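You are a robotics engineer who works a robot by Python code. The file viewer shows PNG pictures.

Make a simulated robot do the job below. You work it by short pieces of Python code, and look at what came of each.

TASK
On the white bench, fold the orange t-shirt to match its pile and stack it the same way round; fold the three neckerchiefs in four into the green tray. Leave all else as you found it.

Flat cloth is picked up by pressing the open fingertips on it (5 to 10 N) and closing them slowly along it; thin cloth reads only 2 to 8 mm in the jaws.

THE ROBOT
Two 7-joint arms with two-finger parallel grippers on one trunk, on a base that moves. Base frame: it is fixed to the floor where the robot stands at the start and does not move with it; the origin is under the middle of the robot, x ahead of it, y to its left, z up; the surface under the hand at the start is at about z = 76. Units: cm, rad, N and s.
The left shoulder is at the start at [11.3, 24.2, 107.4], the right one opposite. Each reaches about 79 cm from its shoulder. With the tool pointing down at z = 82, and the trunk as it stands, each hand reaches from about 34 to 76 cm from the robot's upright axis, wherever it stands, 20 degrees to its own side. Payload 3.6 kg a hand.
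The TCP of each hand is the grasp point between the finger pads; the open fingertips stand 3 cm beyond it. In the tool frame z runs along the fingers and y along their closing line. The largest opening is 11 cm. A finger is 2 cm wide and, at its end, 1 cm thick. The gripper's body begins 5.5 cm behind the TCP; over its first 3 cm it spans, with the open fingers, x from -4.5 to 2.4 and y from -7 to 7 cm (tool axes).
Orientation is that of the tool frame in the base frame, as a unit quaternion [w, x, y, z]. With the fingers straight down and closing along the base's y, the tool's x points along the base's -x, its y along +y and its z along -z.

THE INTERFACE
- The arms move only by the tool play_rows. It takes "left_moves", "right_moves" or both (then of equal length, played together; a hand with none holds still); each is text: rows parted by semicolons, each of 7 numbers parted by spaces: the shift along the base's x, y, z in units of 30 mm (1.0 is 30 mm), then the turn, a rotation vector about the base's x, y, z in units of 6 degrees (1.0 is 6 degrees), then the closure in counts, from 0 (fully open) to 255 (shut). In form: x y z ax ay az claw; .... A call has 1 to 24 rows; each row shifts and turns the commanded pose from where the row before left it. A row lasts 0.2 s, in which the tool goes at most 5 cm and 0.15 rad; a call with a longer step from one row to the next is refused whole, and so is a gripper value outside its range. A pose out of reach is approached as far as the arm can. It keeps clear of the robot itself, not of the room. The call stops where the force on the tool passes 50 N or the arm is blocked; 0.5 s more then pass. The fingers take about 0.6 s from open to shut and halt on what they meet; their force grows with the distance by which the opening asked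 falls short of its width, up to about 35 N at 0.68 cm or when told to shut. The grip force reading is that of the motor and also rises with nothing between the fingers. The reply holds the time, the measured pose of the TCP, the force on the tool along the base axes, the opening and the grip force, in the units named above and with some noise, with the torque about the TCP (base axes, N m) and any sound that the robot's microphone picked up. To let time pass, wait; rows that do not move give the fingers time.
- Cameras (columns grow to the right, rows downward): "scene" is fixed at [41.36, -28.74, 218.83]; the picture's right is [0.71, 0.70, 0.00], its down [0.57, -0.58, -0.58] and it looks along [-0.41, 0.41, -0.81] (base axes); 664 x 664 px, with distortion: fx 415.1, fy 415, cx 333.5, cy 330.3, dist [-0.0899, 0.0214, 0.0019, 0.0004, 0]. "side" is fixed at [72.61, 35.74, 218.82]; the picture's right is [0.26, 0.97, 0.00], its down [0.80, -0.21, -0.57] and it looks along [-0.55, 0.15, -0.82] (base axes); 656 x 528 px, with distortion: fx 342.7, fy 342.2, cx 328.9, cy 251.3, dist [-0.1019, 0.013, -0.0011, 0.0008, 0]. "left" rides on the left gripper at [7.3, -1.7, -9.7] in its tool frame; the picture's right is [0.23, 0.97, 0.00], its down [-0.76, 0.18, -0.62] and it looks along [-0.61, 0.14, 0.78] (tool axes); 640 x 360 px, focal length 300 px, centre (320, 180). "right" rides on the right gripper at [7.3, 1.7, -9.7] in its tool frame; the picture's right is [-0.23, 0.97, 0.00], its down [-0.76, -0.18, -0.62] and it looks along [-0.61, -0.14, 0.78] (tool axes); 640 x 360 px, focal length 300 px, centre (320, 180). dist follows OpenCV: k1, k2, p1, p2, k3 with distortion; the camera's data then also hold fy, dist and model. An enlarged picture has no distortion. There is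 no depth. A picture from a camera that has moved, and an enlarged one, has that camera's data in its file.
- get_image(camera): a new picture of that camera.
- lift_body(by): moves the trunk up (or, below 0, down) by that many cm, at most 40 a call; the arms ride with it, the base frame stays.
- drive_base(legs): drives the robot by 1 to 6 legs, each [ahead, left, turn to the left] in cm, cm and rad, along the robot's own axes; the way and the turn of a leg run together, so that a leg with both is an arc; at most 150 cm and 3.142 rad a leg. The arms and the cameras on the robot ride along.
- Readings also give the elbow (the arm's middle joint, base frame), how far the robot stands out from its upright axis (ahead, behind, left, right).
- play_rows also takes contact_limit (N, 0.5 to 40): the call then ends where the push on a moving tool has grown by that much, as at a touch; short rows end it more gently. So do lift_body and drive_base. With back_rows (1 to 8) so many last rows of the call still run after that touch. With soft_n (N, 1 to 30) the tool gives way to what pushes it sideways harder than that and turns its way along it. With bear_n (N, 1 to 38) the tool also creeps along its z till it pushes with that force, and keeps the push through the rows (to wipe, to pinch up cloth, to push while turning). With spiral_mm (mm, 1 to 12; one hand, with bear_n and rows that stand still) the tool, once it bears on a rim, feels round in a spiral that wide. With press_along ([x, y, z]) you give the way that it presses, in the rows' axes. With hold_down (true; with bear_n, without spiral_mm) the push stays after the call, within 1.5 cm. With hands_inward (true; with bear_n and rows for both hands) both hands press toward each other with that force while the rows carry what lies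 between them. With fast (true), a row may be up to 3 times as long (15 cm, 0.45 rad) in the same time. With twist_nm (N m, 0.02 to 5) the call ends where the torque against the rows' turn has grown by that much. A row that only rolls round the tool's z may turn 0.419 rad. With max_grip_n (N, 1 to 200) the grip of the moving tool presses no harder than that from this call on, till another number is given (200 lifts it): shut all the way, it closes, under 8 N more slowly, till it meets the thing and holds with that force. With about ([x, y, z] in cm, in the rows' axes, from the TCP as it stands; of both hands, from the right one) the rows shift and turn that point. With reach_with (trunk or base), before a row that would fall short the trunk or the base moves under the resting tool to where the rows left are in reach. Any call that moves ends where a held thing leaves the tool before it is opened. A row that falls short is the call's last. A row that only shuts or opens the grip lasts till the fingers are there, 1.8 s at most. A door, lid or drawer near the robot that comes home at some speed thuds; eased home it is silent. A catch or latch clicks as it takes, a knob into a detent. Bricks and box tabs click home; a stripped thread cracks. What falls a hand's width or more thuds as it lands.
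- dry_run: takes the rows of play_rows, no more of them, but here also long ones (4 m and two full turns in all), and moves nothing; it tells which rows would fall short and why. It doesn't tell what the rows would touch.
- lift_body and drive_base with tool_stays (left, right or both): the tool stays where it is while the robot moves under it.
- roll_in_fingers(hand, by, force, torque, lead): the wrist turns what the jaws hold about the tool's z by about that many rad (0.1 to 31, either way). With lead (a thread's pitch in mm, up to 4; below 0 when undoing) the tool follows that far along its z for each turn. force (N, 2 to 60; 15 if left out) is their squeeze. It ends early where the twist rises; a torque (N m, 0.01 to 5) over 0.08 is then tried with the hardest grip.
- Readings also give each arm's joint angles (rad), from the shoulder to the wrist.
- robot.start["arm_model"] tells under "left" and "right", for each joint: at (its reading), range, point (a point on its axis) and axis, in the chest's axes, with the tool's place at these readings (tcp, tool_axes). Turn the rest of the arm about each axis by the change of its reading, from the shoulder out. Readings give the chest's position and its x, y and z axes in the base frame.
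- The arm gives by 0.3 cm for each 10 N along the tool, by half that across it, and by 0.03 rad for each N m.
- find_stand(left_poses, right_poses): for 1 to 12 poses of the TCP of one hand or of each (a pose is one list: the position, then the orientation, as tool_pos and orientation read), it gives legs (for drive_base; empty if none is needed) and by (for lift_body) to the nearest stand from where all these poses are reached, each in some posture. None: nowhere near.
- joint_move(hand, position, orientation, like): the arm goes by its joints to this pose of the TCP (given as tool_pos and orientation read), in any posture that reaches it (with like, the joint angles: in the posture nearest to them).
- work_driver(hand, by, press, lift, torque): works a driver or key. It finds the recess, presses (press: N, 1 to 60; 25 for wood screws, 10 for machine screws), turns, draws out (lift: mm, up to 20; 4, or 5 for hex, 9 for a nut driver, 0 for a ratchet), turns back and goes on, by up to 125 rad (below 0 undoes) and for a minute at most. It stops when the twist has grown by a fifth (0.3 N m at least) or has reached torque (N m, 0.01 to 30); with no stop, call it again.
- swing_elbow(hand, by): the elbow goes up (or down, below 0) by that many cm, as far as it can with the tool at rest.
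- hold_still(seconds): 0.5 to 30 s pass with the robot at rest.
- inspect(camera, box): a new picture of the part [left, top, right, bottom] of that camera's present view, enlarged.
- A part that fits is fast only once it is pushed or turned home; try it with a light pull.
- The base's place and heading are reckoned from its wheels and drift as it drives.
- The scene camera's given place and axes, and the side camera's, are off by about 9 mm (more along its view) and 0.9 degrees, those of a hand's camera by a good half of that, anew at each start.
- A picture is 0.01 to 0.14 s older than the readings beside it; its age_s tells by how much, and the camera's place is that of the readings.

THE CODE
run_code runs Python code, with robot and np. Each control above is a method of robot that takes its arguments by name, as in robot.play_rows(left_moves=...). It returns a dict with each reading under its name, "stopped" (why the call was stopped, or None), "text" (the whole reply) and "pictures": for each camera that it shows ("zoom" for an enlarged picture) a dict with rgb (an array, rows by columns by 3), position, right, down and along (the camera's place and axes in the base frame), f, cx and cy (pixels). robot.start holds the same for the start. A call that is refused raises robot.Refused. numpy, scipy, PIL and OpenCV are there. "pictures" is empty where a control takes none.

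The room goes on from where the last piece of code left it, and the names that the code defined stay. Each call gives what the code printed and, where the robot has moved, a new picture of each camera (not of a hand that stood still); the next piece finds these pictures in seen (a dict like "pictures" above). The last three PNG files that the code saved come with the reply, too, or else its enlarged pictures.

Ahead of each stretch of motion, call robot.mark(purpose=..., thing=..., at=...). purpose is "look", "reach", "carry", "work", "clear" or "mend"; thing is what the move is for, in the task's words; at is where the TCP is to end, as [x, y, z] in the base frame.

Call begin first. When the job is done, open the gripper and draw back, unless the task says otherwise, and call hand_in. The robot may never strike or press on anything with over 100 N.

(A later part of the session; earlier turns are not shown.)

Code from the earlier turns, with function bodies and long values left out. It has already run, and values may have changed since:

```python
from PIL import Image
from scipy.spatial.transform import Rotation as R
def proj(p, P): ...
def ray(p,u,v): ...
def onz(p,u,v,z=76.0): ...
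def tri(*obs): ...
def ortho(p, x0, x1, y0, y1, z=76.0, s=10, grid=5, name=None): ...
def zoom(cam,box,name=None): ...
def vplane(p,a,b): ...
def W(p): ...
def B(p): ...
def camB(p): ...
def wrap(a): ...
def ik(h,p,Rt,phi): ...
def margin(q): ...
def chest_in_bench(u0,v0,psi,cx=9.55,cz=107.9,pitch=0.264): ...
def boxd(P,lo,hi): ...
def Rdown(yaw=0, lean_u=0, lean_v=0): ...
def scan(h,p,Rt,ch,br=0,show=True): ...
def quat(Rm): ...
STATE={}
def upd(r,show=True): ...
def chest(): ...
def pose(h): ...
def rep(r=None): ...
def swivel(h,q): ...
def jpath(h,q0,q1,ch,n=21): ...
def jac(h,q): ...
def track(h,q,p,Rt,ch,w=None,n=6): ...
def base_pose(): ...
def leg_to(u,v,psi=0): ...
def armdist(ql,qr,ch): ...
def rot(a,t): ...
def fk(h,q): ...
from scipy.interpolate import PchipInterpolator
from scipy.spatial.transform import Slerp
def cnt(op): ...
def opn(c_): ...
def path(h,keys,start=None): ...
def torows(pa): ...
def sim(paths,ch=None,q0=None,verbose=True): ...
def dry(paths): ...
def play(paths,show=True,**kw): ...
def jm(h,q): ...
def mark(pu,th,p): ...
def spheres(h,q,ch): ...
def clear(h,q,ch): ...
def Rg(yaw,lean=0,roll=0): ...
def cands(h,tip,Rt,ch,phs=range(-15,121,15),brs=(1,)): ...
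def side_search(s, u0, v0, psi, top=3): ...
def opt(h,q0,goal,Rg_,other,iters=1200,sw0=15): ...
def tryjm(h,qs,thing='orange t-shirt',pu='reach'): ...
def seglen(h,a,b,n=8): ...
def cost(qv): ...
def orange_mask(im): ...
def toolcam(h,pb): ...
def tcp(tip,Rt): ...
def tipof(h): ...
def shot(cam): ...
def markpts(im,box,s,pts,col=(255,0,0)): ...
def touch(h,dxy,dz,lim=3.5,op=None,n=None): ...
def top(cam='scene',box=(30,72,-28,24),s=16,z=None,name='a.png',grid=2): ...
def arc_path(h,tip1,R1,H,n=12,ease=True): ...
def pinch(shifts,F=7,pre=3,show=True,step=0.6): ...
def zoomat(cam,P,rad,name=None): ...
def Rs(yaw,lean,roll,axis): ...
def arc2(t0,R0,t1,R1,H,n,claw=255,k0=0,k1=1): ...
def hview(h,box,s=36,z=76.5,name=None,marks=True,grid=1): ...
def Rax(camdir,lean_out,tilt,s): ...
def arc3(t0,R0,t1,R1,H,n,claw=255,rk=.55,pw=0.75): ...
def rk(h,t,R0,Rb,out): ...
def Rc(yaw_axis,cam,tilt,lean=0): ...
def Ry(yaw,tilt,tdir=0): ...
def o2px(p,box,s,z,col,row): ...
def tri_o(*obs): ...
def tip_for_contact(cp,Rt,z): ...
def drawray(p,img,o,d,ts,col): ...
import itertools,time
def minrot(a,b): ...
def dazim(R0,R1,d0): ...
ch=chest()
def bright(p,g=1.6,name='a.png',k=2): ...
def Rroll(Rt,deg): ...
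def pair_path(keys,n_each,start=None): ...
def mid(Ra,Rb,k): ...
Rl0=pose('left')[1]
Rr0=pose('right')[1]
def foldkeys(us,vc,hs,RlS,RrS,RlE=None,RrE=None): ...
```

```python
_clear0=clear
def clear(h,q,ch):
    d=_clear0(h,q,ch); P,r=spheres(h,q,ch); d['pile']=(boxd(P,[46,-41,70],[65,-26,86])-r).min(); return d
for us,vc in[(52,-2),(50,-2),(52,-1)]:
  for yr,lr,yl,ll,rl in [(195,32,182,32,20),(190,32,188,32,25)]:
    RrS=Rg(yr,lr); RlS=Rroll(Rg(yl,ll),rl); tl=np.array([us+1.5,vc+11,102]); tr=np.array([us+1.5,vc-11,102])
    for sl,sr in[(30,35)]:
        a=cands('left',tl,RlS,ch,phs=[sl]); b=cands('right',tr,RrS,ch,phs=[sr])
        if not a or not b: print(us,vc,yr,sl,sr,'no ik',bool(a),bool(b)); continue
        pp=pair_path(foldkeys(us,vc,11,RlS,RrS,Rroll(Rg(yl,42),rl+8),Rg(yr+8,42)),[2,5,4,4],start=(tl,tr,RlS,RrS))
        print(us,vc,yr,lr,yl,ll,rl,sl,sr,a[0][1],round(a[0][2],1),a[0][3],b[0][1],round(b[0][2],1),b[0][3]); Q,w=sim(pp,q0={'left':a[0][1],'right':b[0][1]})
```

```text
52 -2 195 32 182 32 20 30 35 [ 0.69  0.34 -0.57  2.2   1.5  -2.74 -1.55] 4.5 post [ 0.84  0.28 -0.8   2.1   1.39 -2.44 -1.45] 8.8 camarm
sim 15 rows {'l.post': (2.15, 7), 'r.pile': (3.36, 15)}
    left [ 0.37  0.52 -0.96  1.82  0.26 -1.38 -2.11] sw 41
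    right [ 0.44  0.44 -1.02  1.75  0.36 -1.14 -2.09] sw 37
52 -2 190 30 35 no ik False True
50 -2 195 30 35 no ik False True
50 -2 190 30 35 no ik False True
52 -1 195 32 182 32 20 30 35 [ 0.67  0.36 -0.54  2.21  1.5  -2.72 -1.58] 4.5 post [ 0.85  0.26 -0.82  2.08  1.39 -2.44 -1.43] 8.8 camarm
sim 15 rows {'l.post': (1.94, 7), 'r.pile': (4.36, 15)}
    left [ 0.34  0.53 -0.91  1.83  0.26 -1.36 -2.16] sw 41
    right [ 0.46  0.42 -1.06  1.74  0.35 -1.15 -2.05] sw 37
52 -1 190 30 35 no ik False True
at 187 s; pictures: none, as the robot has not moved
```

```python
def qof(h,tip,Rt,sw,ch):
    c,A=ch; s=ik(h,A.T@(np.array(tip)-3*Rt[:,2]-c),A.T@Rt,np.radians(sw)); return s[1] if s else None
def score(w,h):
    s=[w[h+'.post'][0],w[h+'.wall'][0],w[h+'.shelf'][0],w[h+'.pile'][0],w[h+'.torso'][0]+2.5,w[h+'.camarm'][0],w[h+'.jl'][0]*25,w[h+'.table'][0]+1]
    return min(s)
us,vc=51,-2; best=[]
for yl,l0,l1,rl,sl in itertools.product([168,178],[38,46],[40,50],[15,28],[12,24]):
    RlS=Rroll(Rg(yl,l0),rl*.6); RrS=Rg(197,35); tl=np.array([us+1.5,vc+11,102]); tr=np.array([us+1.5,vc-11,102])
    ql=qof('left',tl,RlS,sl,ch)
    pp=pair_path(foldkeys(us,vc,11,RlS,RrS,Rroll(Rg(yl+4,l1),rl),Rg(203,42)),[2,5,4,4],start=(tl,tr,RlS,RrS))
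    Q,w=sim({'left':pp['left']},q0={'left':ql,'right':qof('right',tr,RrS,35,ch)},verbose=False)
    best.append((round(score(w,'l'),1),yl,l0,l1,rl,sl,{k:w['l.'+k] for k in('post','torso','jl')}))
for b in sorted(best,key=lambda b:-b[0])[:10]: print(b)
```

```text
(4.8, 178, 38, 50, 15, 12, {'post': (4.8, 7), 'torso': (6.15, 1), 'jl': (0.22, 1)})
(4.7, 178, 38, 50, 28, 12, {'post': (4.67, 7), 'torso': (6.17, 1), 'jl': (0.22, 1)})
(4.3, 168, 38, 50, 15, 12, {'post': (4.27, 7), 'torso': (5.98, 1), 'jl': (0.21, 1)})
(4.2, 178, 38, 50, 15, 24, {'post': (4.16, 7), 'torso': (8.84, 1), 'jl': (0.22, 1)})
(4.2, 178, 46, 40, 15, 12, {'post': (5.05, 7), 'torso': (5.68, 1), 'jl': (0.17, 1)})
(4.2, 178, 46, 40, 28, 12, {'post': (4.86, 7), 'torso': (5.71, 1), 'jl': (0.17, 1)})
(4.2, 178, 46, 50, 15, 12, {'post': (5.73, 7), 'torso': (5.83, 1), 'jl': (0.17, 1)})
(4.2, 178, 46, 50, 15, 24, {'post': (4.67, 7), 'torso': (8.96, 1), 'jl': (0.17, 1)})
(4.2, 178, 46, 50, 28, 12, {'post': (5.56, 7), 'torso': (5.86, 1), 'jl': (0.17, 1)})
(4.2, 178, 46, 50, 28, 24, {'post': (4.53, 7), 'torso': (8.98, 1), 'jl': (0.17, 1)})
at 187 s; pictures: none, as the robot has not moved
```

```python
def jtips(h,q0,q1,n=13):
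    c,A=chest(); out=[]
    for s in np.linspace(0,1,n):
        p_,R_,_,_=fk(h,q0+(q1-q0)*s); out.append(c+A@(p_+3*R_[:,2]))
    return np.array(out)
ch=chest(); RlS=Rroll(Rg(178,42),17); RrS=Rg(197,36); tl=np.array([52.5,9,102]); tr=np.array([52.5,-12.3,102])
ql=qof('left',tl,RlS,18,ch); qr=qof('right',tr,RrS,35,ch); ql0=np.array(STATE['left_joint angles']); qr0=np.array(STATE['right_joint angles'])
print(ql,qr); print(jpath('left',ql0,ql,ch)); print(jpath('right',qr0,qr,ch))
print(np.linalg.norm(jtips('left',ql0,ql)-tipof('right'),axis=1).round(1),min(armdist(ql0+(ql-ql0)*s,qr0,ch) for s in np.linspace(0,1,11)))
print(np.linalg.norm(jtips('right',qr0,qr)-tl,axis=1).round(1),min(armdist(ql,qr0+(qr-qr0)*s,ch) for s in np.linspace(0,1,11)))
print(jtips('left',ql0,ql).round(1)); print(jtips('right',qr0,qr).round(1))
```

```text
[ 0.45  0.23 -0.45  2.34  0.98 -2.42 -2.02] [ 0.8   0.3  -0.83  2.17  1.27 -2.35 -1.51]
(np.float64(1.8), np.float64(93.7), {'post': 6.1, 'rackshelf': 9.7, 'wall': 49.9, 'shelf': 17.0, 'table': 15.1, 'torso': 6.7, 'camarm': 6.6, 'pile': 22.3})
(np.float64(3.1), np.float64(104.5), {'post': 23.0, 'rackshelf': 22.2, 'wall': 11.9, 'shelf': 9.6, 'table': 21.1, 'torso': 9.3, 'camarm': 3.3, 'pile': 16.4})
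[23.3 22.3 21.4 20.6 19.9 19.3 18.7 18.3 17.9 17.6 17.3 17.2 17.2] 10.318164961565587
[17.3 15.9 14.8 14.2 13.9 14.  14.4 15.  15.9 17.  18.3 19.7 21.4] 7.546787735541752
[[ 54.9   1.   92.8]
 [ 55.3   1.7  93.8]
 [ 55.5   2.3  94.8]
 [ 55.6   3.   95.7]
 [ 55.6   3.6  96.5]
 [ 55.4   4.2  97.3]
 [ 55.1   4.9  98. ]
 [ 54.8   5.5  98.7]
 [ 54.4   6.2  99.4]
 [ 53.9   6.8 100.1]
 [ 53.4   7.5 100.8]
 [ 52.9   8.3 101.4]
 [ 52.3   9.1 102.1]]
[[ 56.9  -0.  116.1]
 [ 56.5  -0.7 113.9]
 [ 56.1  -1.4 111.9]
 [ 55.7  -2.1 110.1]
 [ 55.3  -2.9 108.6]
 [ 55.   -3.7 107.2]
 [ 54.7  -4.6 106. ]
 [ 54.4  -5.6 104.9]
 [ 54.   -6.7 104.1]
 [ 53.7  -7.9 103.4]
 [ 53.3  -9.2 102.8]
 [ 52.9 -10.7 102.4]
 [ 52.4 -12.4 102.1]]
at 187 s; pictures: none, as the robot has not moved
```

```python
tl=np.array([53.5,9,105.5]); tr=np.array([53.5,-12.5,105.5])
ql=qof('left',tl,RlS,20,ch); qr=qof('right',tr,RrS,35,ch); print(ql,qr,margin(ql),margin(qr)); print(jpath('left',ql0,ql,ch))
a1=min(armdist(ql0+(ql-ql0)*s,qr0,ch) for s in np.linspace(0,1,11)); a2=min(armdist(ql,qr0+(qr-qr0)*s,ch) for s in np.linspace(0,1,11)); print(a1,a2)
if min(a1,a2)>4:
    if tryjm('left',[ql],thing='blue neckerchief',pu='work'): tryjm('right',[qr],thing='blue neckerchief',pu='work')
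    upd(robot.hold_still(seconds=.8),False)
    zs=zoomat('scene',[53,-2,95],20,'a.png'); zd=zoomat('side',[53,-2,95],18,'b.png')
```

```text
[ 0.59  0.23 -0.45  2.33  1.23 -2.64 -1.82] [ 0.88  0.27 -0.78  2.15  1.44 -2.49 -1.42] 0.18753777533217963 0.3607678211747616
(np.float64(1.8), np.float64(93.7), {'post': 6.1, 'rackshelf': 8.8, 'wall': 49.9, 'shelf': 16.2, 'table': 15.1, 'torso': 7.4, 'camarm': 6.6, 'pile': 22.3})
8.4808652854802 7.055789034387338
l tcp [ 51.35   9.13 107.74] z [ 0.67 -0.02 -0.74] y [-0.25 -0.95 -0.2 ] open 0.16 grip 35.1 F [ 0.68 -0.21 -0.5 ] 
    q [ 0.98  0.67 -0.93  2.33  1.34 -2.24 -1.52] elb [ 32.  35. 110.] post 3.6
r tcp [ 56.58  -1.27 118.68] z [ 0.12  0.41 -0.9 ] y [-0.88 -0.37 -0.29] open 0.16 grip 35.1 F [ 0.2  -0.03  0.  ] 
    q [ 1.66  0.16 -1.2   1.39  2.09 -1.8  -0.24] elb [ 42. -33. 126.] camarm 3.3
accepted [ 0.59  0.23 -0.45  2.33  1.23 -2.64 -1.82] 188.8
l tcp [ 51.39   9.11 107.7 ] z [ 0.67 -0.02 -0.74] y [-0.25 -0.95 -0.19] open 0.16 grip 35.0 F [ 0.83 -1.15 -0.5 ] 
    q [ 0.98  0.67 -0.93  2.33  1.33 -2.24 -1.52] elb [ 32.  35. 110.] post 3.6
r tcp [ 51.66 -13.08 108.  ] z [ 0.56  0.17 -0.81] y [ 0.29 -0.96  0.  ] open 0.16 grip 35.3 F [0.34 0.86 0.1 ] 
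    q [ 1.12  0.45 -1.04  2.16  1.45 -2.19 -1.36] elb [ 37. -42. 111.] camarm 6.6
accepted [ 0.88  0.27 -0.78  2.15  1.44 -2.49 -1.42] 190.9
at 193 s; pictures: scene, right, left, side, a.png, b.png
```

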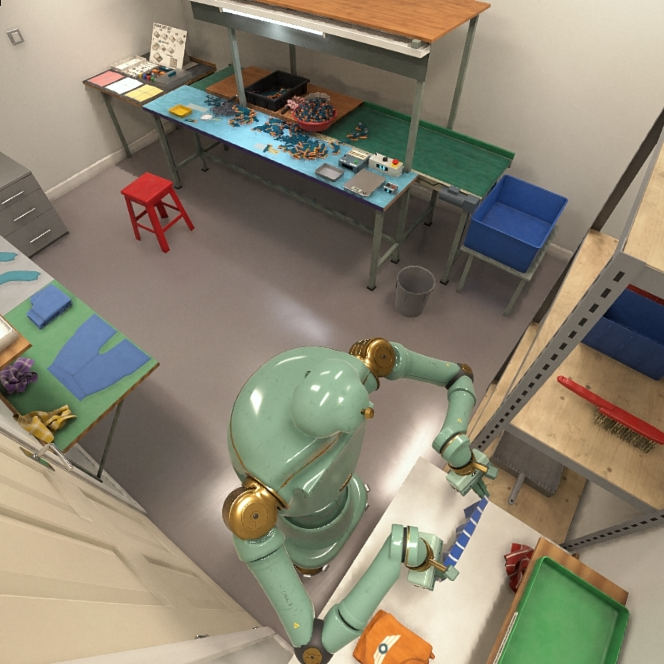

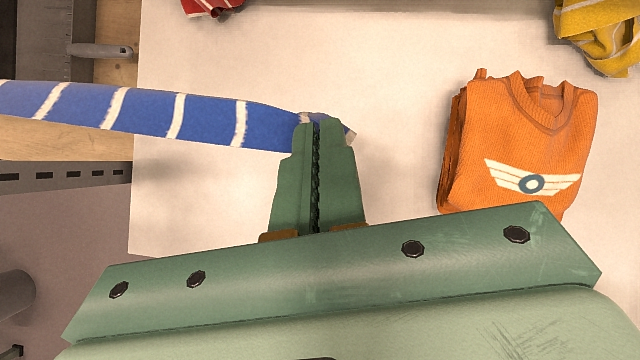

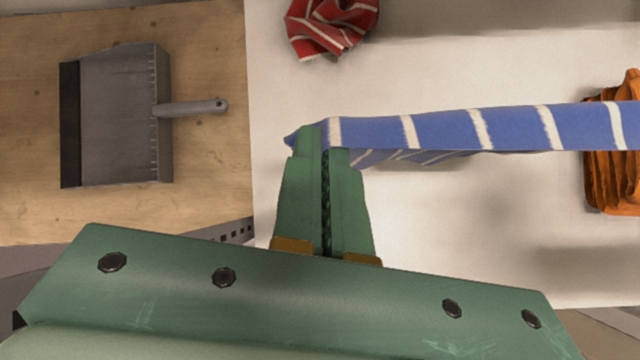

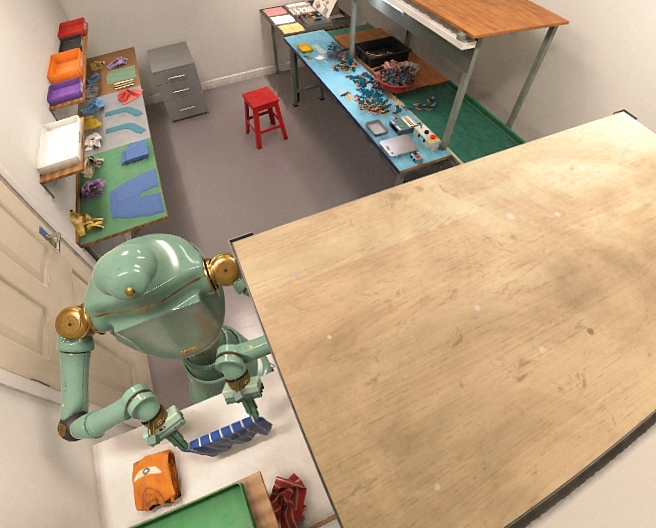

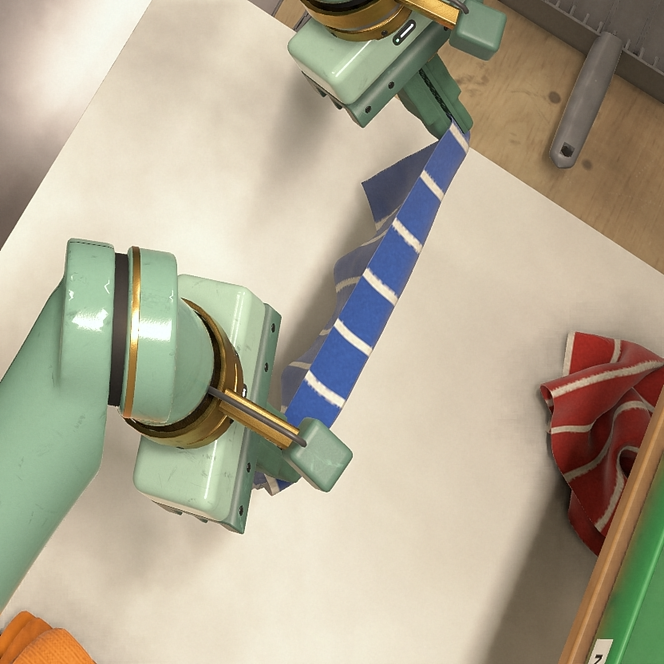

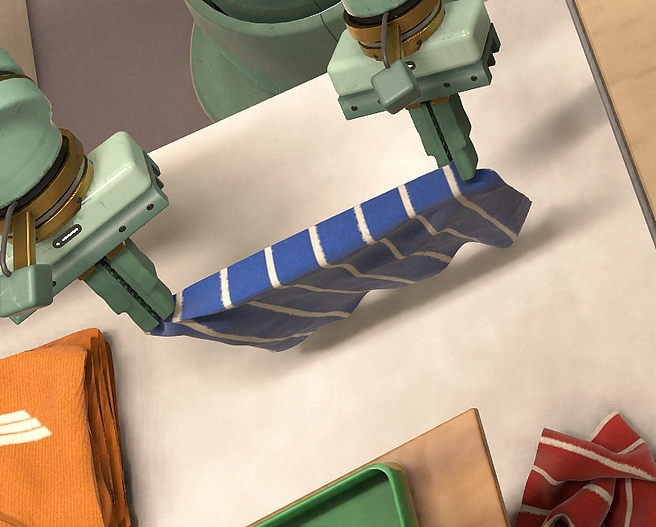

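```python
print('CD',tri((zs,362,183),(zd,532,203)))
print('tips',tipof('left'),tipof('right'),swivel('left',np.array(STATE['left_joint angles'])),swivel('right',np.array(STATE['right_joint angles'])))
print('B edge stripes', tri((zs,419,173),(zd,398,186)), tri((zs,304,377),(zd,221,270)))
RlS=pose('left')[1]; RrS=pose('right')[1]
for us,vc,far in[(51,-2,10),(49,-2.5,9.5),(49,-3,8.5)]:
  for yl,l1 in [(180,52),(188,58)]:
    RlE=Rroll(Rg(yl,l1),26); RrE=Rg(200,42); y=[0,1,0]; f=lambda k:(mid(RlS,RlE,k),mid(RrS,RrE,k)); hs=10.6
    keys=[([us+1.5,vc,99.5],y,hs,*f(.25)),([us+far,vc,89.5],y,hs,*f(.9)),([us+4,vc,84.5],y,hs,*f(1)),([us+.5,vc,78.5],y,hs,*f(1))]
    pp=pair_path(keys,[3,5,4,4]); print(us,vc,far,yl,l1); Q,w=sim(pp)
```

```text
CD (array([53.39, 12.08, 80.22]), [0.04, 0.04])
tips [ 53.4    9.04 105.49] [ 53.36 -12.56 105.58] 56.81871781854965 54.09121536237914
B edge stripes (array([ 52.8 ,   5.64, 106.72]), [0.02, 0.02]) (array([ 52.34,  -8.21, 104.28]), [0.03, 0.03])
51 -2 10 180 52
sim 16 rows {'l.post': (2.57, 8), 'l.table': (4.5, 16), 'r.pile': (4.03, 16)}
    left [ 0.55  0.64 -1.36  1.83  0.03 -1.35 -1.67] sw 57
    right [ 0.6   0.49 -1.27  1.77  0.33 -1.2  -1.77] sw 48
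51 -2 10 188 58
sim 16 rows {'l.post': (3.59, 7), 'l.table': (3.47, 16), 'r.pile': (4.03, 16)}
    left [ 0.57  0.56 -1.44  1.76 -0.04 -1.55 -1.42] sw 52
    right [ 0.6   0.49 -1.27  1.77  0.33 -1.2  -1.77] sw 48
49 -2.5 9.5 180 52
sim 16 rows {'l.post': (4.08, 8), 'l.table': (4.5, 16), 'l.jl': (0.12, 2), 'r.pile': (3.76, 16)}
    left [ 0.56  0.65 -1.42  1.87  0.03 -1.42 -1.6 ] sw 56
    right [ 0.58  0.53 -1.31  1.84  0.31 -1.23 -1.71] sw 48
49 -2.5 9.5 188 58
sim 16 rows {'l.post': (4.99, 7), 'l.table': (3.47, 16), 'l.jl': (0.12, 2), 'r.pile': (3.76, 16)}
    left [ 0.58  0.57 -1.51  1.8  -0.02 -1.63 -1.35] sw 50
    right [ 0.58  0.53 -1.31  1.84  0.31 -1.23 -1.71] sw 48
49 -3 8.5 180 52
sim 16 rows {'l.post': (4.69, 8), 'l.table': (4.5, 16), 'l.jl': (0.13, 2), 'r.pile': (3.28, 16)}
    left [ 0.58  0.64 -1.45  1.87  0.04 -1.44 -1.58] sw 55
    right [ 0.57  0.54 -1.3   1.84  0.31 -1.22 -1.72] sw 49
49 -3 8.5 188 58
sim 16 rows {'l.post': (4.9, 1), 'l.table': (3.47, 16), 'l.jl': (0.13, 2), 'r.pile': (3.28, 16)}
    left [ 0.6   0.55 -1.53  1.79 -0.   -1.65 -1.33] sw 50
    right [ 0.57  0.54 -1.3   1.84  0.31 -1.22 -1.72] sw 49
at 193 s; pictures: none, as the robot has not moved
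```

```python
RlE=Rroll(Rg(184,55),26); RrE=Rg(200,42); y=[0,1,0]; f=lambda k:(mid(RlS,RlE,k),mid(RrS,RrE,k)); hs=10.65; vc=-2.5
keys=[([49.8,vc,102.6],y,hs,*f(.1)),([53.5,vc,99.6],y,hs,*f(.35)),([60,vc,90.3],y,hs,*f(.95))]
pp=pair_path(keys,[4,4,7]); Q,w=sim(pp)
if w['l.post'][0]>2.8 and w['l.jl'][0]>.05:
    mark('work','blue neckerchief',pp['right'][-1][0]); play(pp)
    zs=zoomat('scene',[53,-2,80],20,'a.png'); zd=zoomat('side',[53,-2,80],18,'b.png')
```

```text
sim 15 rows {'l.post': (3.55, 15), 'l.jl': (0.08, 4)}
    left [ 0.84  0.61 -1.29  1.9   0.41 -1.56 -1.73] sw 62
    right [ 0.86  0.48 -1.15  1.8   0.76 -1.4  -1.9 ] sw 55
   left joints allow a turn about the tool's z of : [2.269, -3.316]
   right joints allow a turn about the tool's z of : [2.793, -2.269]
l tcp [57.51  7.95 92.09] z [ 0.81  0.05 -0.58] y [-0.19 -0.92 -0.35] open 0.16 grip 35.3 F [ 0.87 -0.24 -0.2 ] 
    q [ 0.84  0.61 -1.3   1.91  0.41 -1.57 -1.73] elb [ 30.  33. 105.] post 3.6
r tcp [ 58.14 -13.83  92.48] z [ 0.63  0.22 -0.75] y [ 0.34 -0.94  0.  ] open 0.16 grip 35.1 F [0.39 0.55 0.1 ] 
    q [ 0.87  0.48 -1.16  1.8   0.76 -1.41 -1.88] elb [ 32. -43. 105.] wall 7.0
at 197 s; pictures: scene, right, left, side, a.png, b.png
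```

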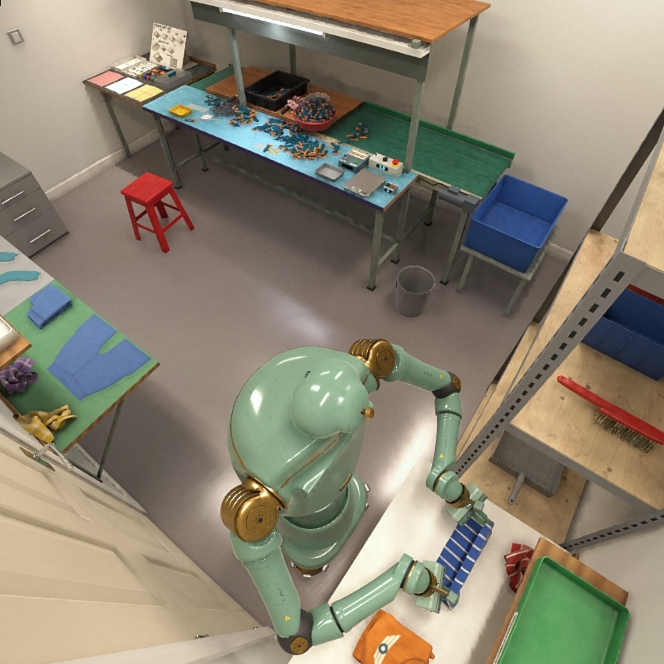

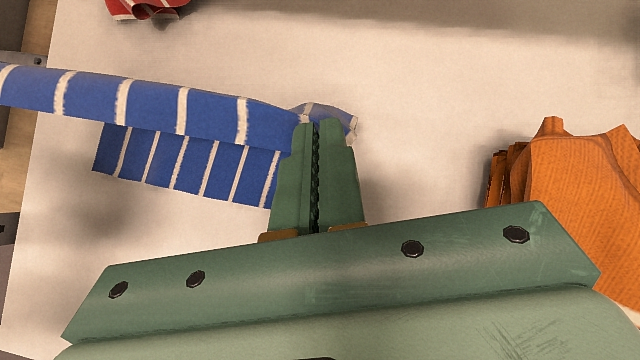

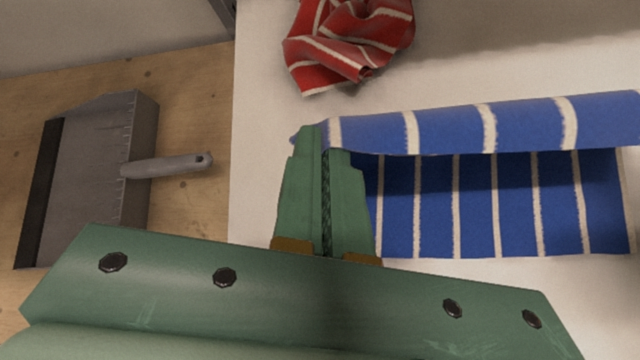

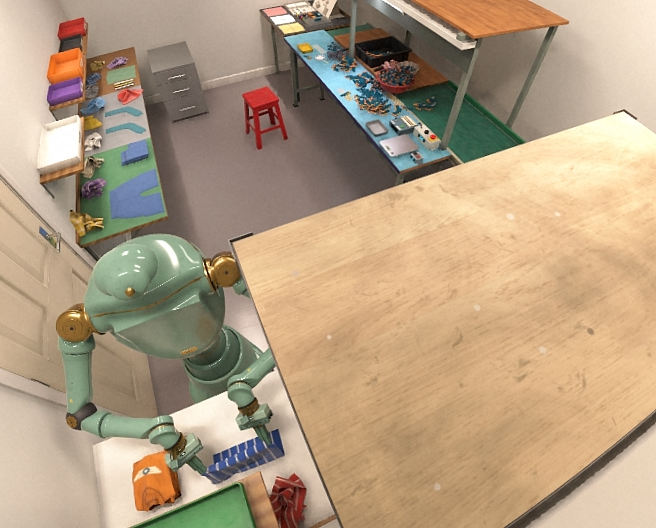

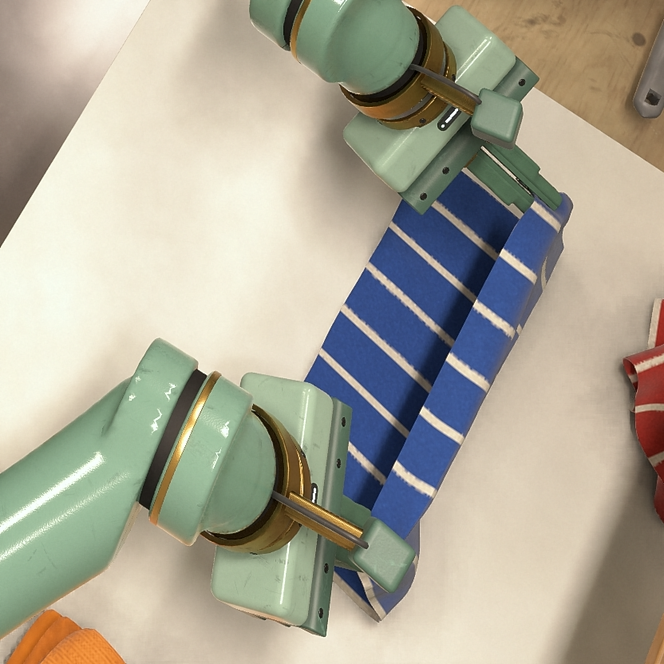

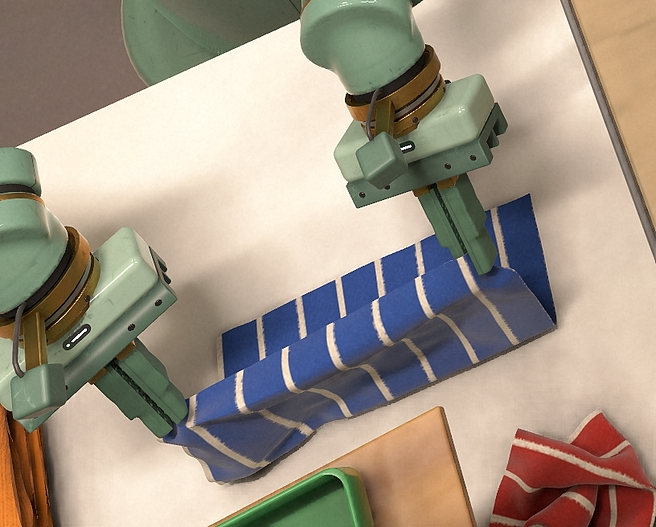

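```python
box=(42,66,-20,16)
a=ortho(zd,*box,z=76.4,s=20,grid=2); L=shot('left'); Rr_=shot('right')
b=ortho(L,*box,z=76.4,s=20,grid=2); c=ortho(Rr_,*box,z=76.4,s=20,grid=2)
Image.fromarray(np.vstack([a,b,c])).save('a.png')
print('side corners',onz(zd,529,193,76.4),onz(zd,218,334,76.4),'right cam CD',onz(Rr_,93,170,76.4),'left cam DA',onz(L,631,253,76.4))
print('side stripes on D',[onz(zd,*p,76.4).round(1) for p in[(494,208),(418,244),(377,261),(338,279),(299,297),(259,317)]])
for nm,ps,pd in[('s7',(533,203),(461,259)),('s6',(500,251),(417,278)),('s5',(473,303),(374,301)),('s4',(447,355),(329,325)),('s3',(421,408),(285,348)),('s2',(394,462),(238,372))]:
    print(nm,tri((zs,*ps),(zd,*pd)))
print(tipof('left'),tipof('right'))
```

```text
side corners [54.78 13.2  76.4 ] [ 54.08 -12.78  76.4 ] right cam CD [55.27 13.25 76.4 ] left cam DA [ 53.33 -13.08  76.4 ]
side stripes on D [array([54.6, 10.2, 76.4]), array([54.6,  3.6, 76.4]), array([54.4,  0.2, 76.4]), array([54.3, -3. , 76.4]), array([54.2, -6.2, 76.4]), array([54.3, -9.5, 76.4])]
s7 (array([59.21,  8.44, 91.62]), [0.0, 0.0])
s6 (array([58.87,  5.01, 90.55]), [0.04, 0.04])
s5 (array([58.86,  1.59, 89.71]), [0.04, 0.04])
s4 (array([58.87, -1.87, 89.28]), [0.09, 0.09])
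s3 (array([58.88, -5.26, 88.78]), [0.09, 0.09])
s2 (array([58.86, -8.74, 88.56]), [0.14, 0.14])
[59.94  8.11 90.34] [ 60.03 -13.16  90.24]
at 197 s; pictures: a.png
```

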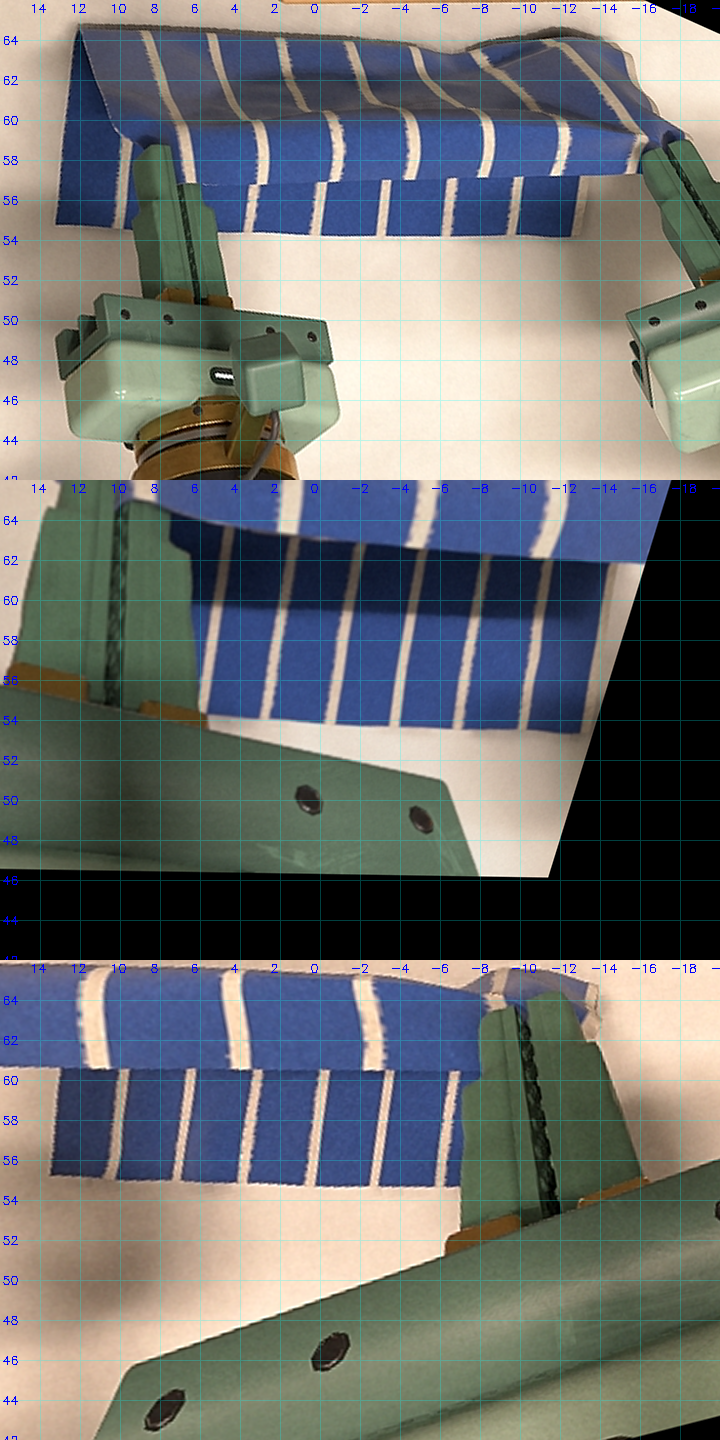

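```python
RlE=Rroll(Rg(182,52),30); RrE=Rg(208,46); RlS=pose('left')[1]; RrS=pose('right')[1]
e=np.array([.03,1,0])
keys=[([57.2,-1.0,86.5],e,10.35,mid(RlS,RlE,.5),mid(RrS,RrE,.5)),([55.9,-.35,80.8],e,10.25,RlE,RrE)]
pp=pair_path(keys,[4,4]); Q,w=sim(pp)
if w['l.post'][0]>2.8:
    mark('work','blue neckerchief',pp['right'][-1][0]); play(pp)
    zs=zoomat('scene',[58,0,78],18,'a.png'); zd=zoomat('side',[58,0,78],16,'b.png')
```

```text
sim 8 rows {'l.post': (3.95, 1)}
    left [ 0.75  0.65 -1.44  1.78  0.18 -1.35 -1.71] sw 68
    right [ 0.71  0.48 -1.29  1.69  0.38 -1.01 -1.95] sw 55
   left joints allow a turn about the tool's z of : [2.094, -3.665]
   right joints allow a turn about the tool's z of : [2.618, -2.269]
l tcp [53.89  9.87 82.58] z [ 0.79  0.03 -0.62] y [-0.28 -0.88 -0.39] open 0.16 grip 35.4 F [ 0.89 -0.14 -0.1 ] 
    q [ 0.74  0.65 -1.44  1.78  0.18 -1.34 -1.72] elb [ 27.  34. 104.] post 5.8
r tcp [ 53.63 -11.67  82.88] z [ 0.63  0.34 -0.69] y [ 0.47 -0.88 -0.  ] open 0.16 grip 35.2 F [0.24 0.26 0.1 ] 
    q [ 0.7   0.48 -1.28  1.7   0.39 -1.01 -1.97] elb [ 28. -43. 102.] pile 5.4
at 199 s; pictures: scene, right, left, side, a.png, b.png
```

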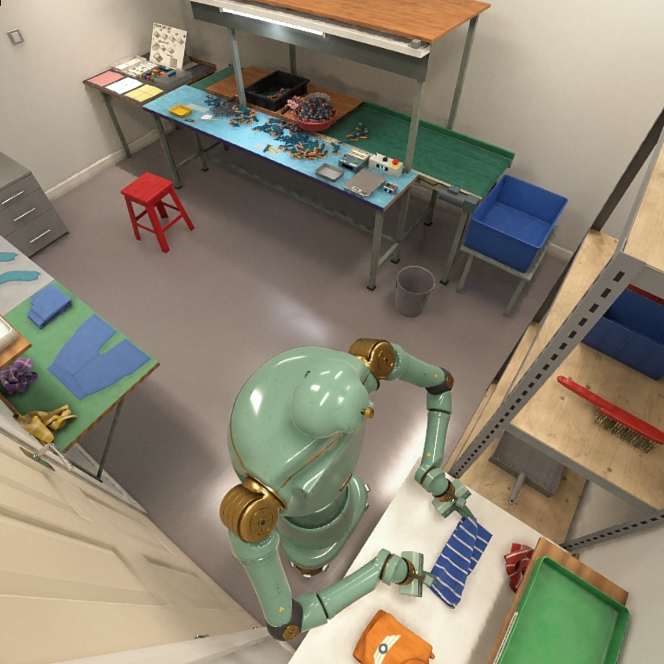

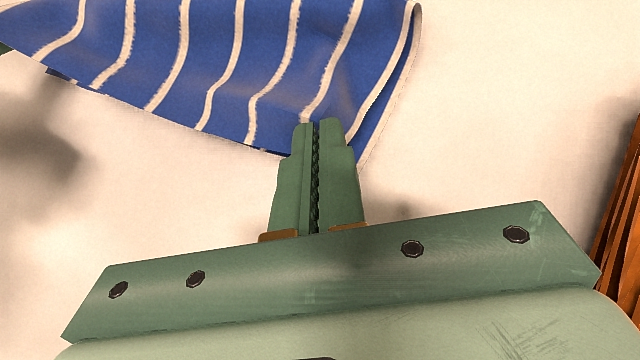

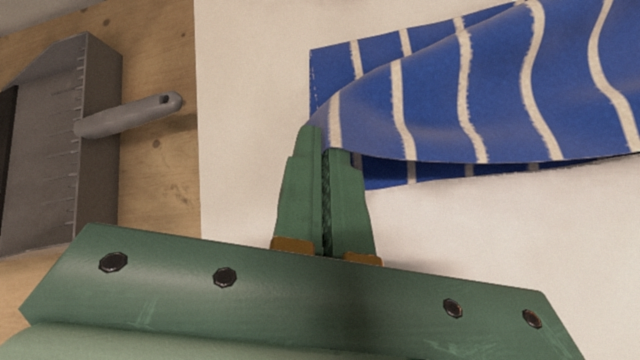

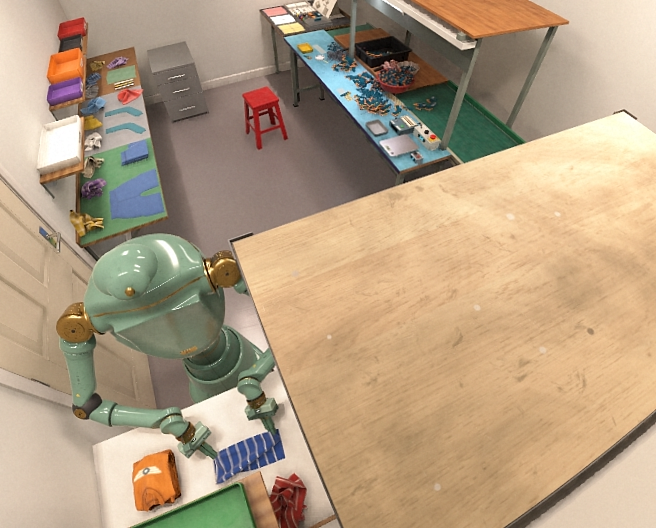

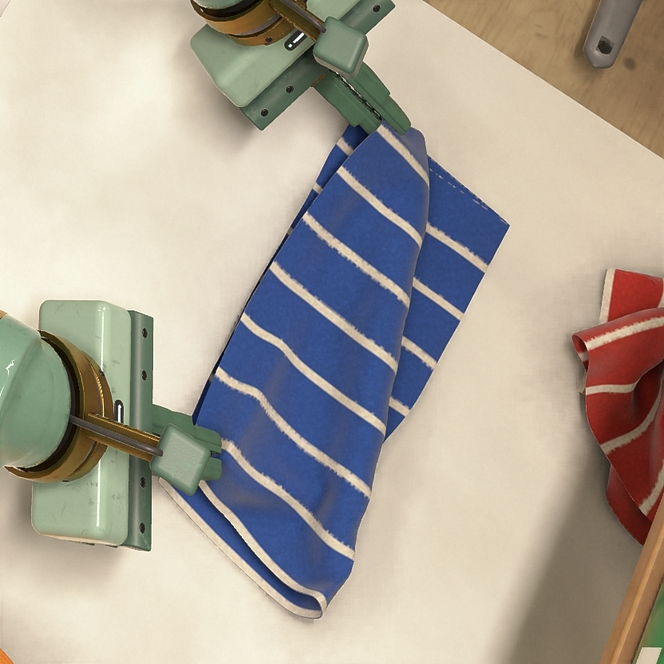

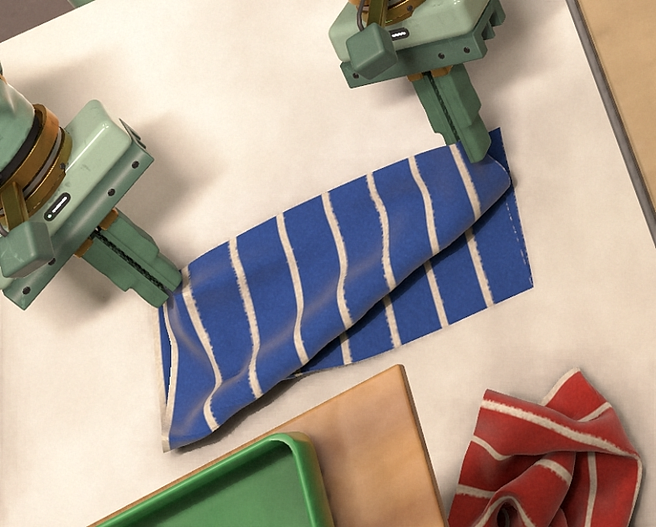

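```python
RlS=pose('left')[1]; RrS=pose('right')[1]; e=np.array([.03,1,0]); ch=chest()
ql0=np.array(STATE['left_joint angles']); qr0=np.array(STATE['right_joint angles']); print(swivel('left',ql0))
for yl,ll,rl in[(190,62,15),(195,68,5),(200,62,0)]:
  for sw in(None,40):
    RlF=Rroll(Rg(yl,ll),rl); RrF=Rg(200,52); RlE=Rroll(Rg(184,52),26); RrE=Rg(208,46)
    keys=[([61,-.7,88.6],e,10.3,mid(RlS,RlF,.55),mid(RrS,RrF,.55)),([68.8,-1.2,88.0],e,10.3,RlF,RrF),([62.5,-.8,85.0],e,10.3,mid(RlE,RlF,.6),mid(RrE,RrF,.6)),([56.1,-.35,79.2],e,10.25,RlE,RrE)]
    pp=pair_path(keys,[4,5,5,5]); print(yl,ll,rl,sw)
    Q,w=sim(pp,q0=None if sw is None else {'left':qof('left',tipof('left'),RlS,sw,ch),'right':qr0})
```

```text
67.89112876869105
190 62 15 None
sim 19 rows {'l.post': (0.3, 8), 'r.shelf': (3.61, 9)}
    left [ 0.71  0.61 -1.42  1.71  0.14 -1.34 -1.62] sw 65
    right [ 0.68  0.46 -1.28  1.63  0.34 -0.95 -1.98] sw 53
190 62 15 40
sim 19 rows {'r.shelf': (3.61, 9)}
    left [ 0.33  0.46 -0.88  1.71 -0.02 -1.2  -2.09] sw 37
    right [ 0.68  0.46 -1.28  1.63  0.34 -0.95 -1.98] sw 53
195 68 5 None
sim 19 rows {'l.post': (2.0, 8), 'r.shelf': (3.61, 9)}
    left [ 0.71  0.61 -1.42  1.71  0.15 -1.34 -1.62] sw 65
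    right [ 0.68  0.46 -1.28  1.63  0.34 -0.95 -1.98] sw 53
195 68 5 40
sim 19 rows {'r.shelf': (3.61, 9)}
    left [ 0.33  0.46 -0.88  1.71 -0.02 -1.2  -2.09] sw 37
    right [ 0.68  0.46 -1.28  1.63  0.34 -0.95 -1.98] sw 53
200 62 0 None
sim 19 rows {'l.post': (2.3, 8), 'r.shelf': (3.61, 9)}
    left [ 0.72  0.61 -1.43  1.71  0.15 -1.34 -1.61] sw 66
    right [ 0.68  0.46 -1.28  1.63  0.34 -0.95 -1.98] sw 53
200 62 0 40
sim 19 rows {'l.torso': (4.12, 9), 'r.shelf': (3.61, 9)}
    left [ 0.33  0.46 -0.89  1.71 -0.01 -1.2  -2.08] sw 37
    right [ 0.68  0.46 -1.28  1.63  0.34 -0.95 -1.98] sw 53
at 199 s; pictures: none, as the robot has not moved
```

```python
c,A=chest(); qn=qof('left',tipof('left'),RlS,42,ch); print(fk('left',qn)[2:] )
P0,_=spheres('left',ql0,ch); P1,_=spheres('left',qn,ch); print(P0[4],P1[4],B(STATE['left_elbow']))
def elbz(h,q):
    P,_=spheres(h,q,chest()); i=np.argmin(np.linalg.norm(spheres(h,np.array(STATE[h+'_joint angles']),chest())[0]-B(STATE[h+'_elbow']),axis=1)); return P[i]
dz=elbz('left',qn)[2]-elbz('left',ql0)[2]; print(dz)
mark('mend','blue neckerchief',pose('left')[0])
upd(robot.swing_elbow(hand='left',by=float(round(dz,1))))
print(swivel('left',np.array(STATE['left_joint angles'])))
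RlS=pose('left')[1]
RlF=Rroll(Rg(190,62),15); RrF=Rg(200,54); RlE=Rroll(Rg(184,52),26); RrE=Rg(208,46)
keys=[([61,-.7,88.6],e,10.3,mid(RlS,RlF,.55),mid(RrS,RrF,.55)),([68.8,-1.0,88.0],e,10.3,RlF,RrF)]
pp=pair_path(keys,[5,6]); Q,w=sim(pp)
if w['l.post'][0]>3 and w['r.shelf'][0]>3:
    mark('mend','blue neckerchief',pp['right'][-1][0]); play(pp)
    zs=zoomat('scene',[60,0,80],18,'a.png'); zd=zoomat('side',[60,0,80],16,'b.png')
```

```text
(array([[  1.93,  17.36,   0.01],
       [  1.93,  24.17,   0.01],
       [  4.85,  28.85,  -7.55],
       [ 13.74,  37.73, -25.65],
       [ 20.8 ,  31.53, -27.89],
       [ 33.01,  16.21, -27.54],
       [ 37.64,  16.33, -30.51]]), array([[ 0.  , -1.  ,  0.  ],
       [ 0.93,  0.  ,  0.36],
       [-0.31, -0.5 ,  0.81],
       [-0.64, -0.52, -0.57],
       [-0.62,  0.78, -0.02],
       [-0.88, -0.08, -0.46],
       [-0.84, -0.02,  0.54]]))
[ 26.84  33.98 103.89] [19.82 30.9  98.19] [ 26.89  33.87 103.91]
-5.700122237383482
l tcp [53.94  9.84 82.63] z [ 0.79  0.03 -0.61] y [-0.27 -0.88 -0.39] open 0.16 grip 35.0 F [ 0.87 -0.24 -0.1 ] 
    q [ 0.36  0.52 -0.92  1.78  0.04 -1.23 -2.15] elb [20. 31. 98.] post 6.1
r tcp [ 53.66 -11.67  82.9 ] z [ 0.63  0.34 -0.69] y [ 0.47 -0.88 -0.  ] open 0.16 grip 35.1 F [0.46 0.33 0.2 ] 
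    q [ 0.7   0.48 -1.28  1.7   0.39 -1.01 -1.97] elb [ 28. -43. 101.] pile 5.3
41.32477550882202
sim 11 rows {'l.post': (4.63, 11), 'r.shelf': (4.16, 11)}
    left [ 0.59  0.27 -0.79  1.45 -0.08 -1.19 -1.95] sw 33
    right [ 0.89  0.35 -1.18  1.42  0.41 -0.92 -2.  ] sw 55
   left joints allow a turn about the tool's z of : [2.269, -1.745]
   right joints allow a turn about the tool's z of : [2.443, -2.443]
l tcp [66.41  8.84 89.41] z [ 0.87  0.16 -0.47] y [ 0.05 -0.97 -0.23] open 0.16 grip 35.7 F [0.74 0.19 0.1 ] 
    q [ 0.6   0.27 -0.8   1.46 -0.07 -1.2  -1.94] elb [27. 24. 99.] post 4.6
r tcp [ 66.21 -12.1   89.85] z [ 0.76  0.27 -0.59] y [ 0.34 -0.94 -0.  ] open 0.16 grip 35.1 F [ 0.51  0.02 -0.2 ] 
    q [ 0.9   0.35 -1.19  1.42  0.42 -0.93 -1.98] elb [ 33. -39. 105.] shelf 4.1
at 203 s; pictures: scene, right, left, side, a.png, b.png
```

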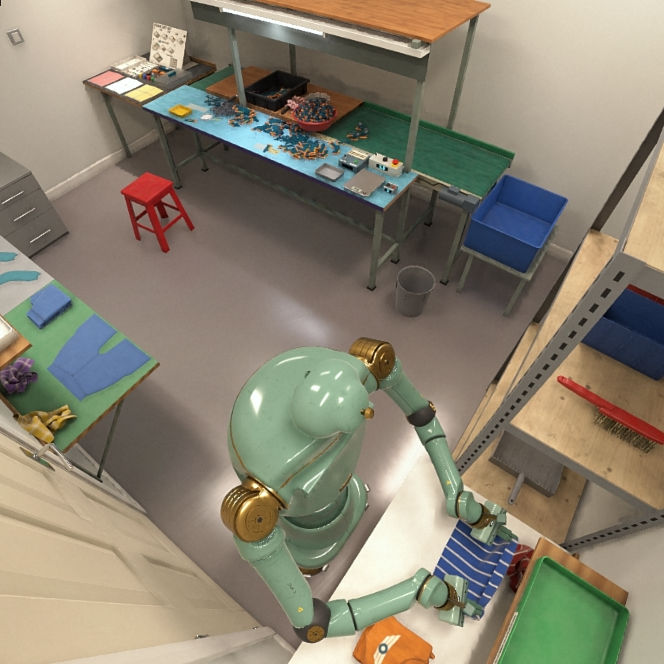

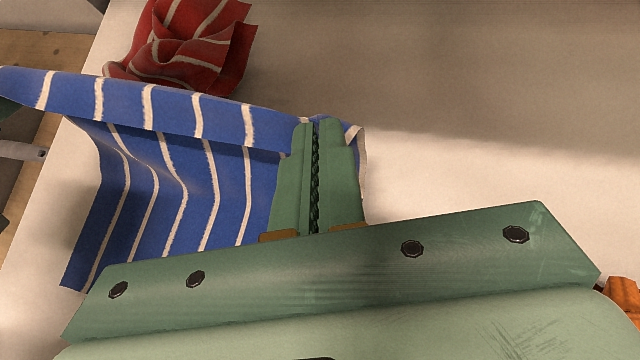

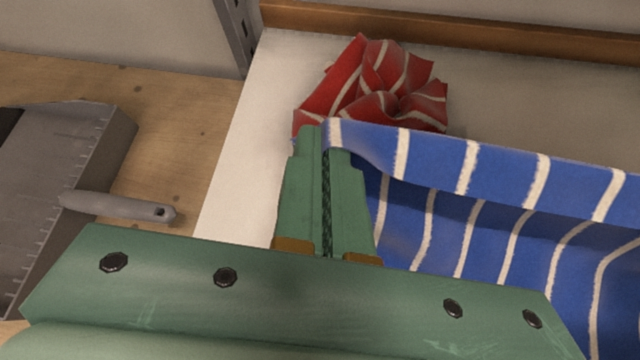

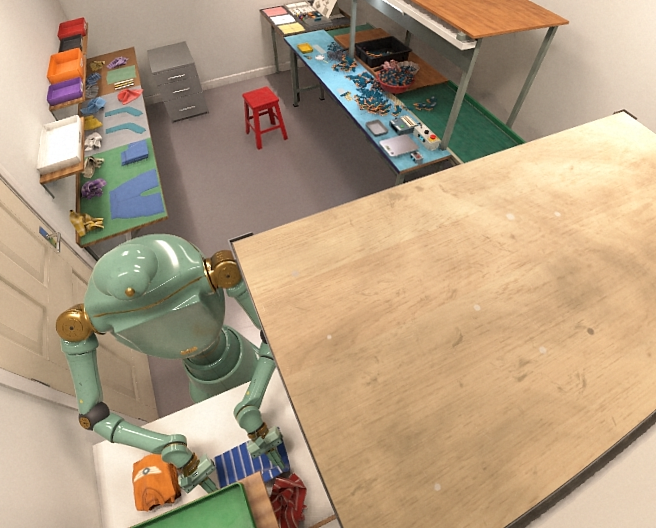

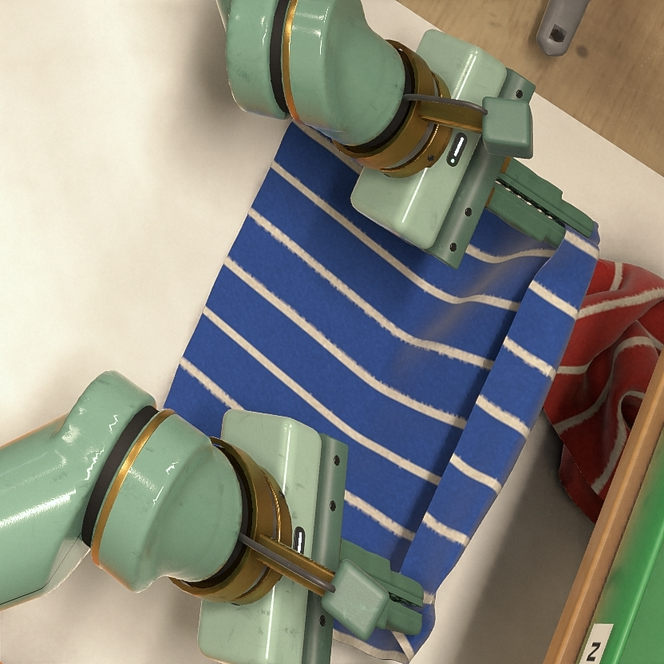

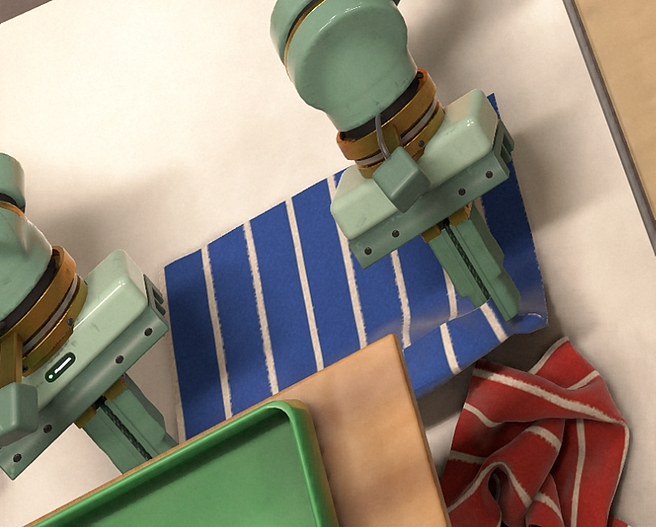

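```python
Rr_=shot('right')
print('corners',onz(zd,493,93,76.4),onz(zd,163,266,76.4),'rightcam CD',onz(Rr_,60,285,76.4))
print('side stripes on D',[onz(zd,*p,76.4).round(1) for p in[(335,175),(289,200),(246,222),(204,246)]])
print('kink',tri((Rr_,101,185),(zd,540,265)),'bulge',tri((Rr_,65,118),(zd,548,322)))
print('scene stripes on D',[onz(zs,*p,76.4).round(1) for p in[(273,163),(249,208),(226,258),(205,308),(183,358)]])
```

```text
corners [54.23 13.6  76.4 ] [ 55.02 -12.32  76.4 ] rightcam CD [54.86 13.89 76.4 ]
side stripes on D [array([54.6,  0.9, 76.4]), array([54.7, -2.7, 76.4]), array([54.8, -6. , 76.4]), array([55. , -9.3, 76.4])]
kink (array([65.6 , 13.12, 76.56]), [0.74, 0.74]) bulge (array([69.87, 12.91, 82.24]), [0.3, 0.3])
scene stripes on D [array([54.2,  7.1, 76.4]), array([54.1,  3.8, 76.4]), array([54.2,  0.4, 76.4]), array([54.4, -2.9, 76.4]), array([54.5, -6.1, 76.4])]
at 203 s; pictures: none, as the robot has not moved
```

```python
e=np.array([-.02,1,0]); RlS=pose('left')[1]; RrS=pose('right')[1]
keys=[([68.3,-.8,86.2],e,10.3,RlS,RrS),([62.3,-.3,84.0],e,10.3,mid(RlE,RlF,.6),mid(RrE,RrF,.6)),([56.3,0,79.3],e,10.25,RlE,RrE)]
pp=pair_path(keys,[2,5,5]); Q,w=sim(pp)
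if w['l.post'][0]>3:
    mark('work','blue neckerchief',pp['right'][-1][0]); play(pp)
    a,zs=top('scene',box=(48,72,-18,18),s=20,name='a.png'); b,zd=top('side',box=(48,72,-18,18),s=20,name='b.png')
```

```text
sim 12 rows {'l.post': (4.87, 1), 'r.shelf': (4.51, 1)}
    left [ 0.35  0.49 -0.92  1.73  0.   -1.22 -2.05] sw 40
    right [ 0.71  0.45 -1.3   1.61  0.36 -0.95 -1.98] sw 54
   left joints allow a turn about the tool's z of : [2.269, -2.094]
   right joints allow a turn about the tool's z of : [2.443, -2.269]
l tcp [53.74 10.09 81.12] z [ 0.79  0.05 -0.62] y [-0.2  -0.92 -0.34] open 0.16 grip 35.3 F [ 0.9  -0.04 -0.1 ] 
    q [ 0.34  0.49 -0.9   1.73  0.   -1.22 -2.06] elb [19. 30. 97.] table 5.3
r tcp [ 54.53 -11.26  81.38] z [ 0.64  0.34 -0.69] y [ 0.47 -0.88  0.01] open 0.16 grip 35.2 F [ 0.51  0.63 -0.2 ] 
    q [ 0.7   0.45 -1.28  1.61  0.35 -0.95 -1.99] elb [ 28. -42. 101.] pile 5.5
at 206 s; pictures: scene, right, left, side, a.png, b.png
```

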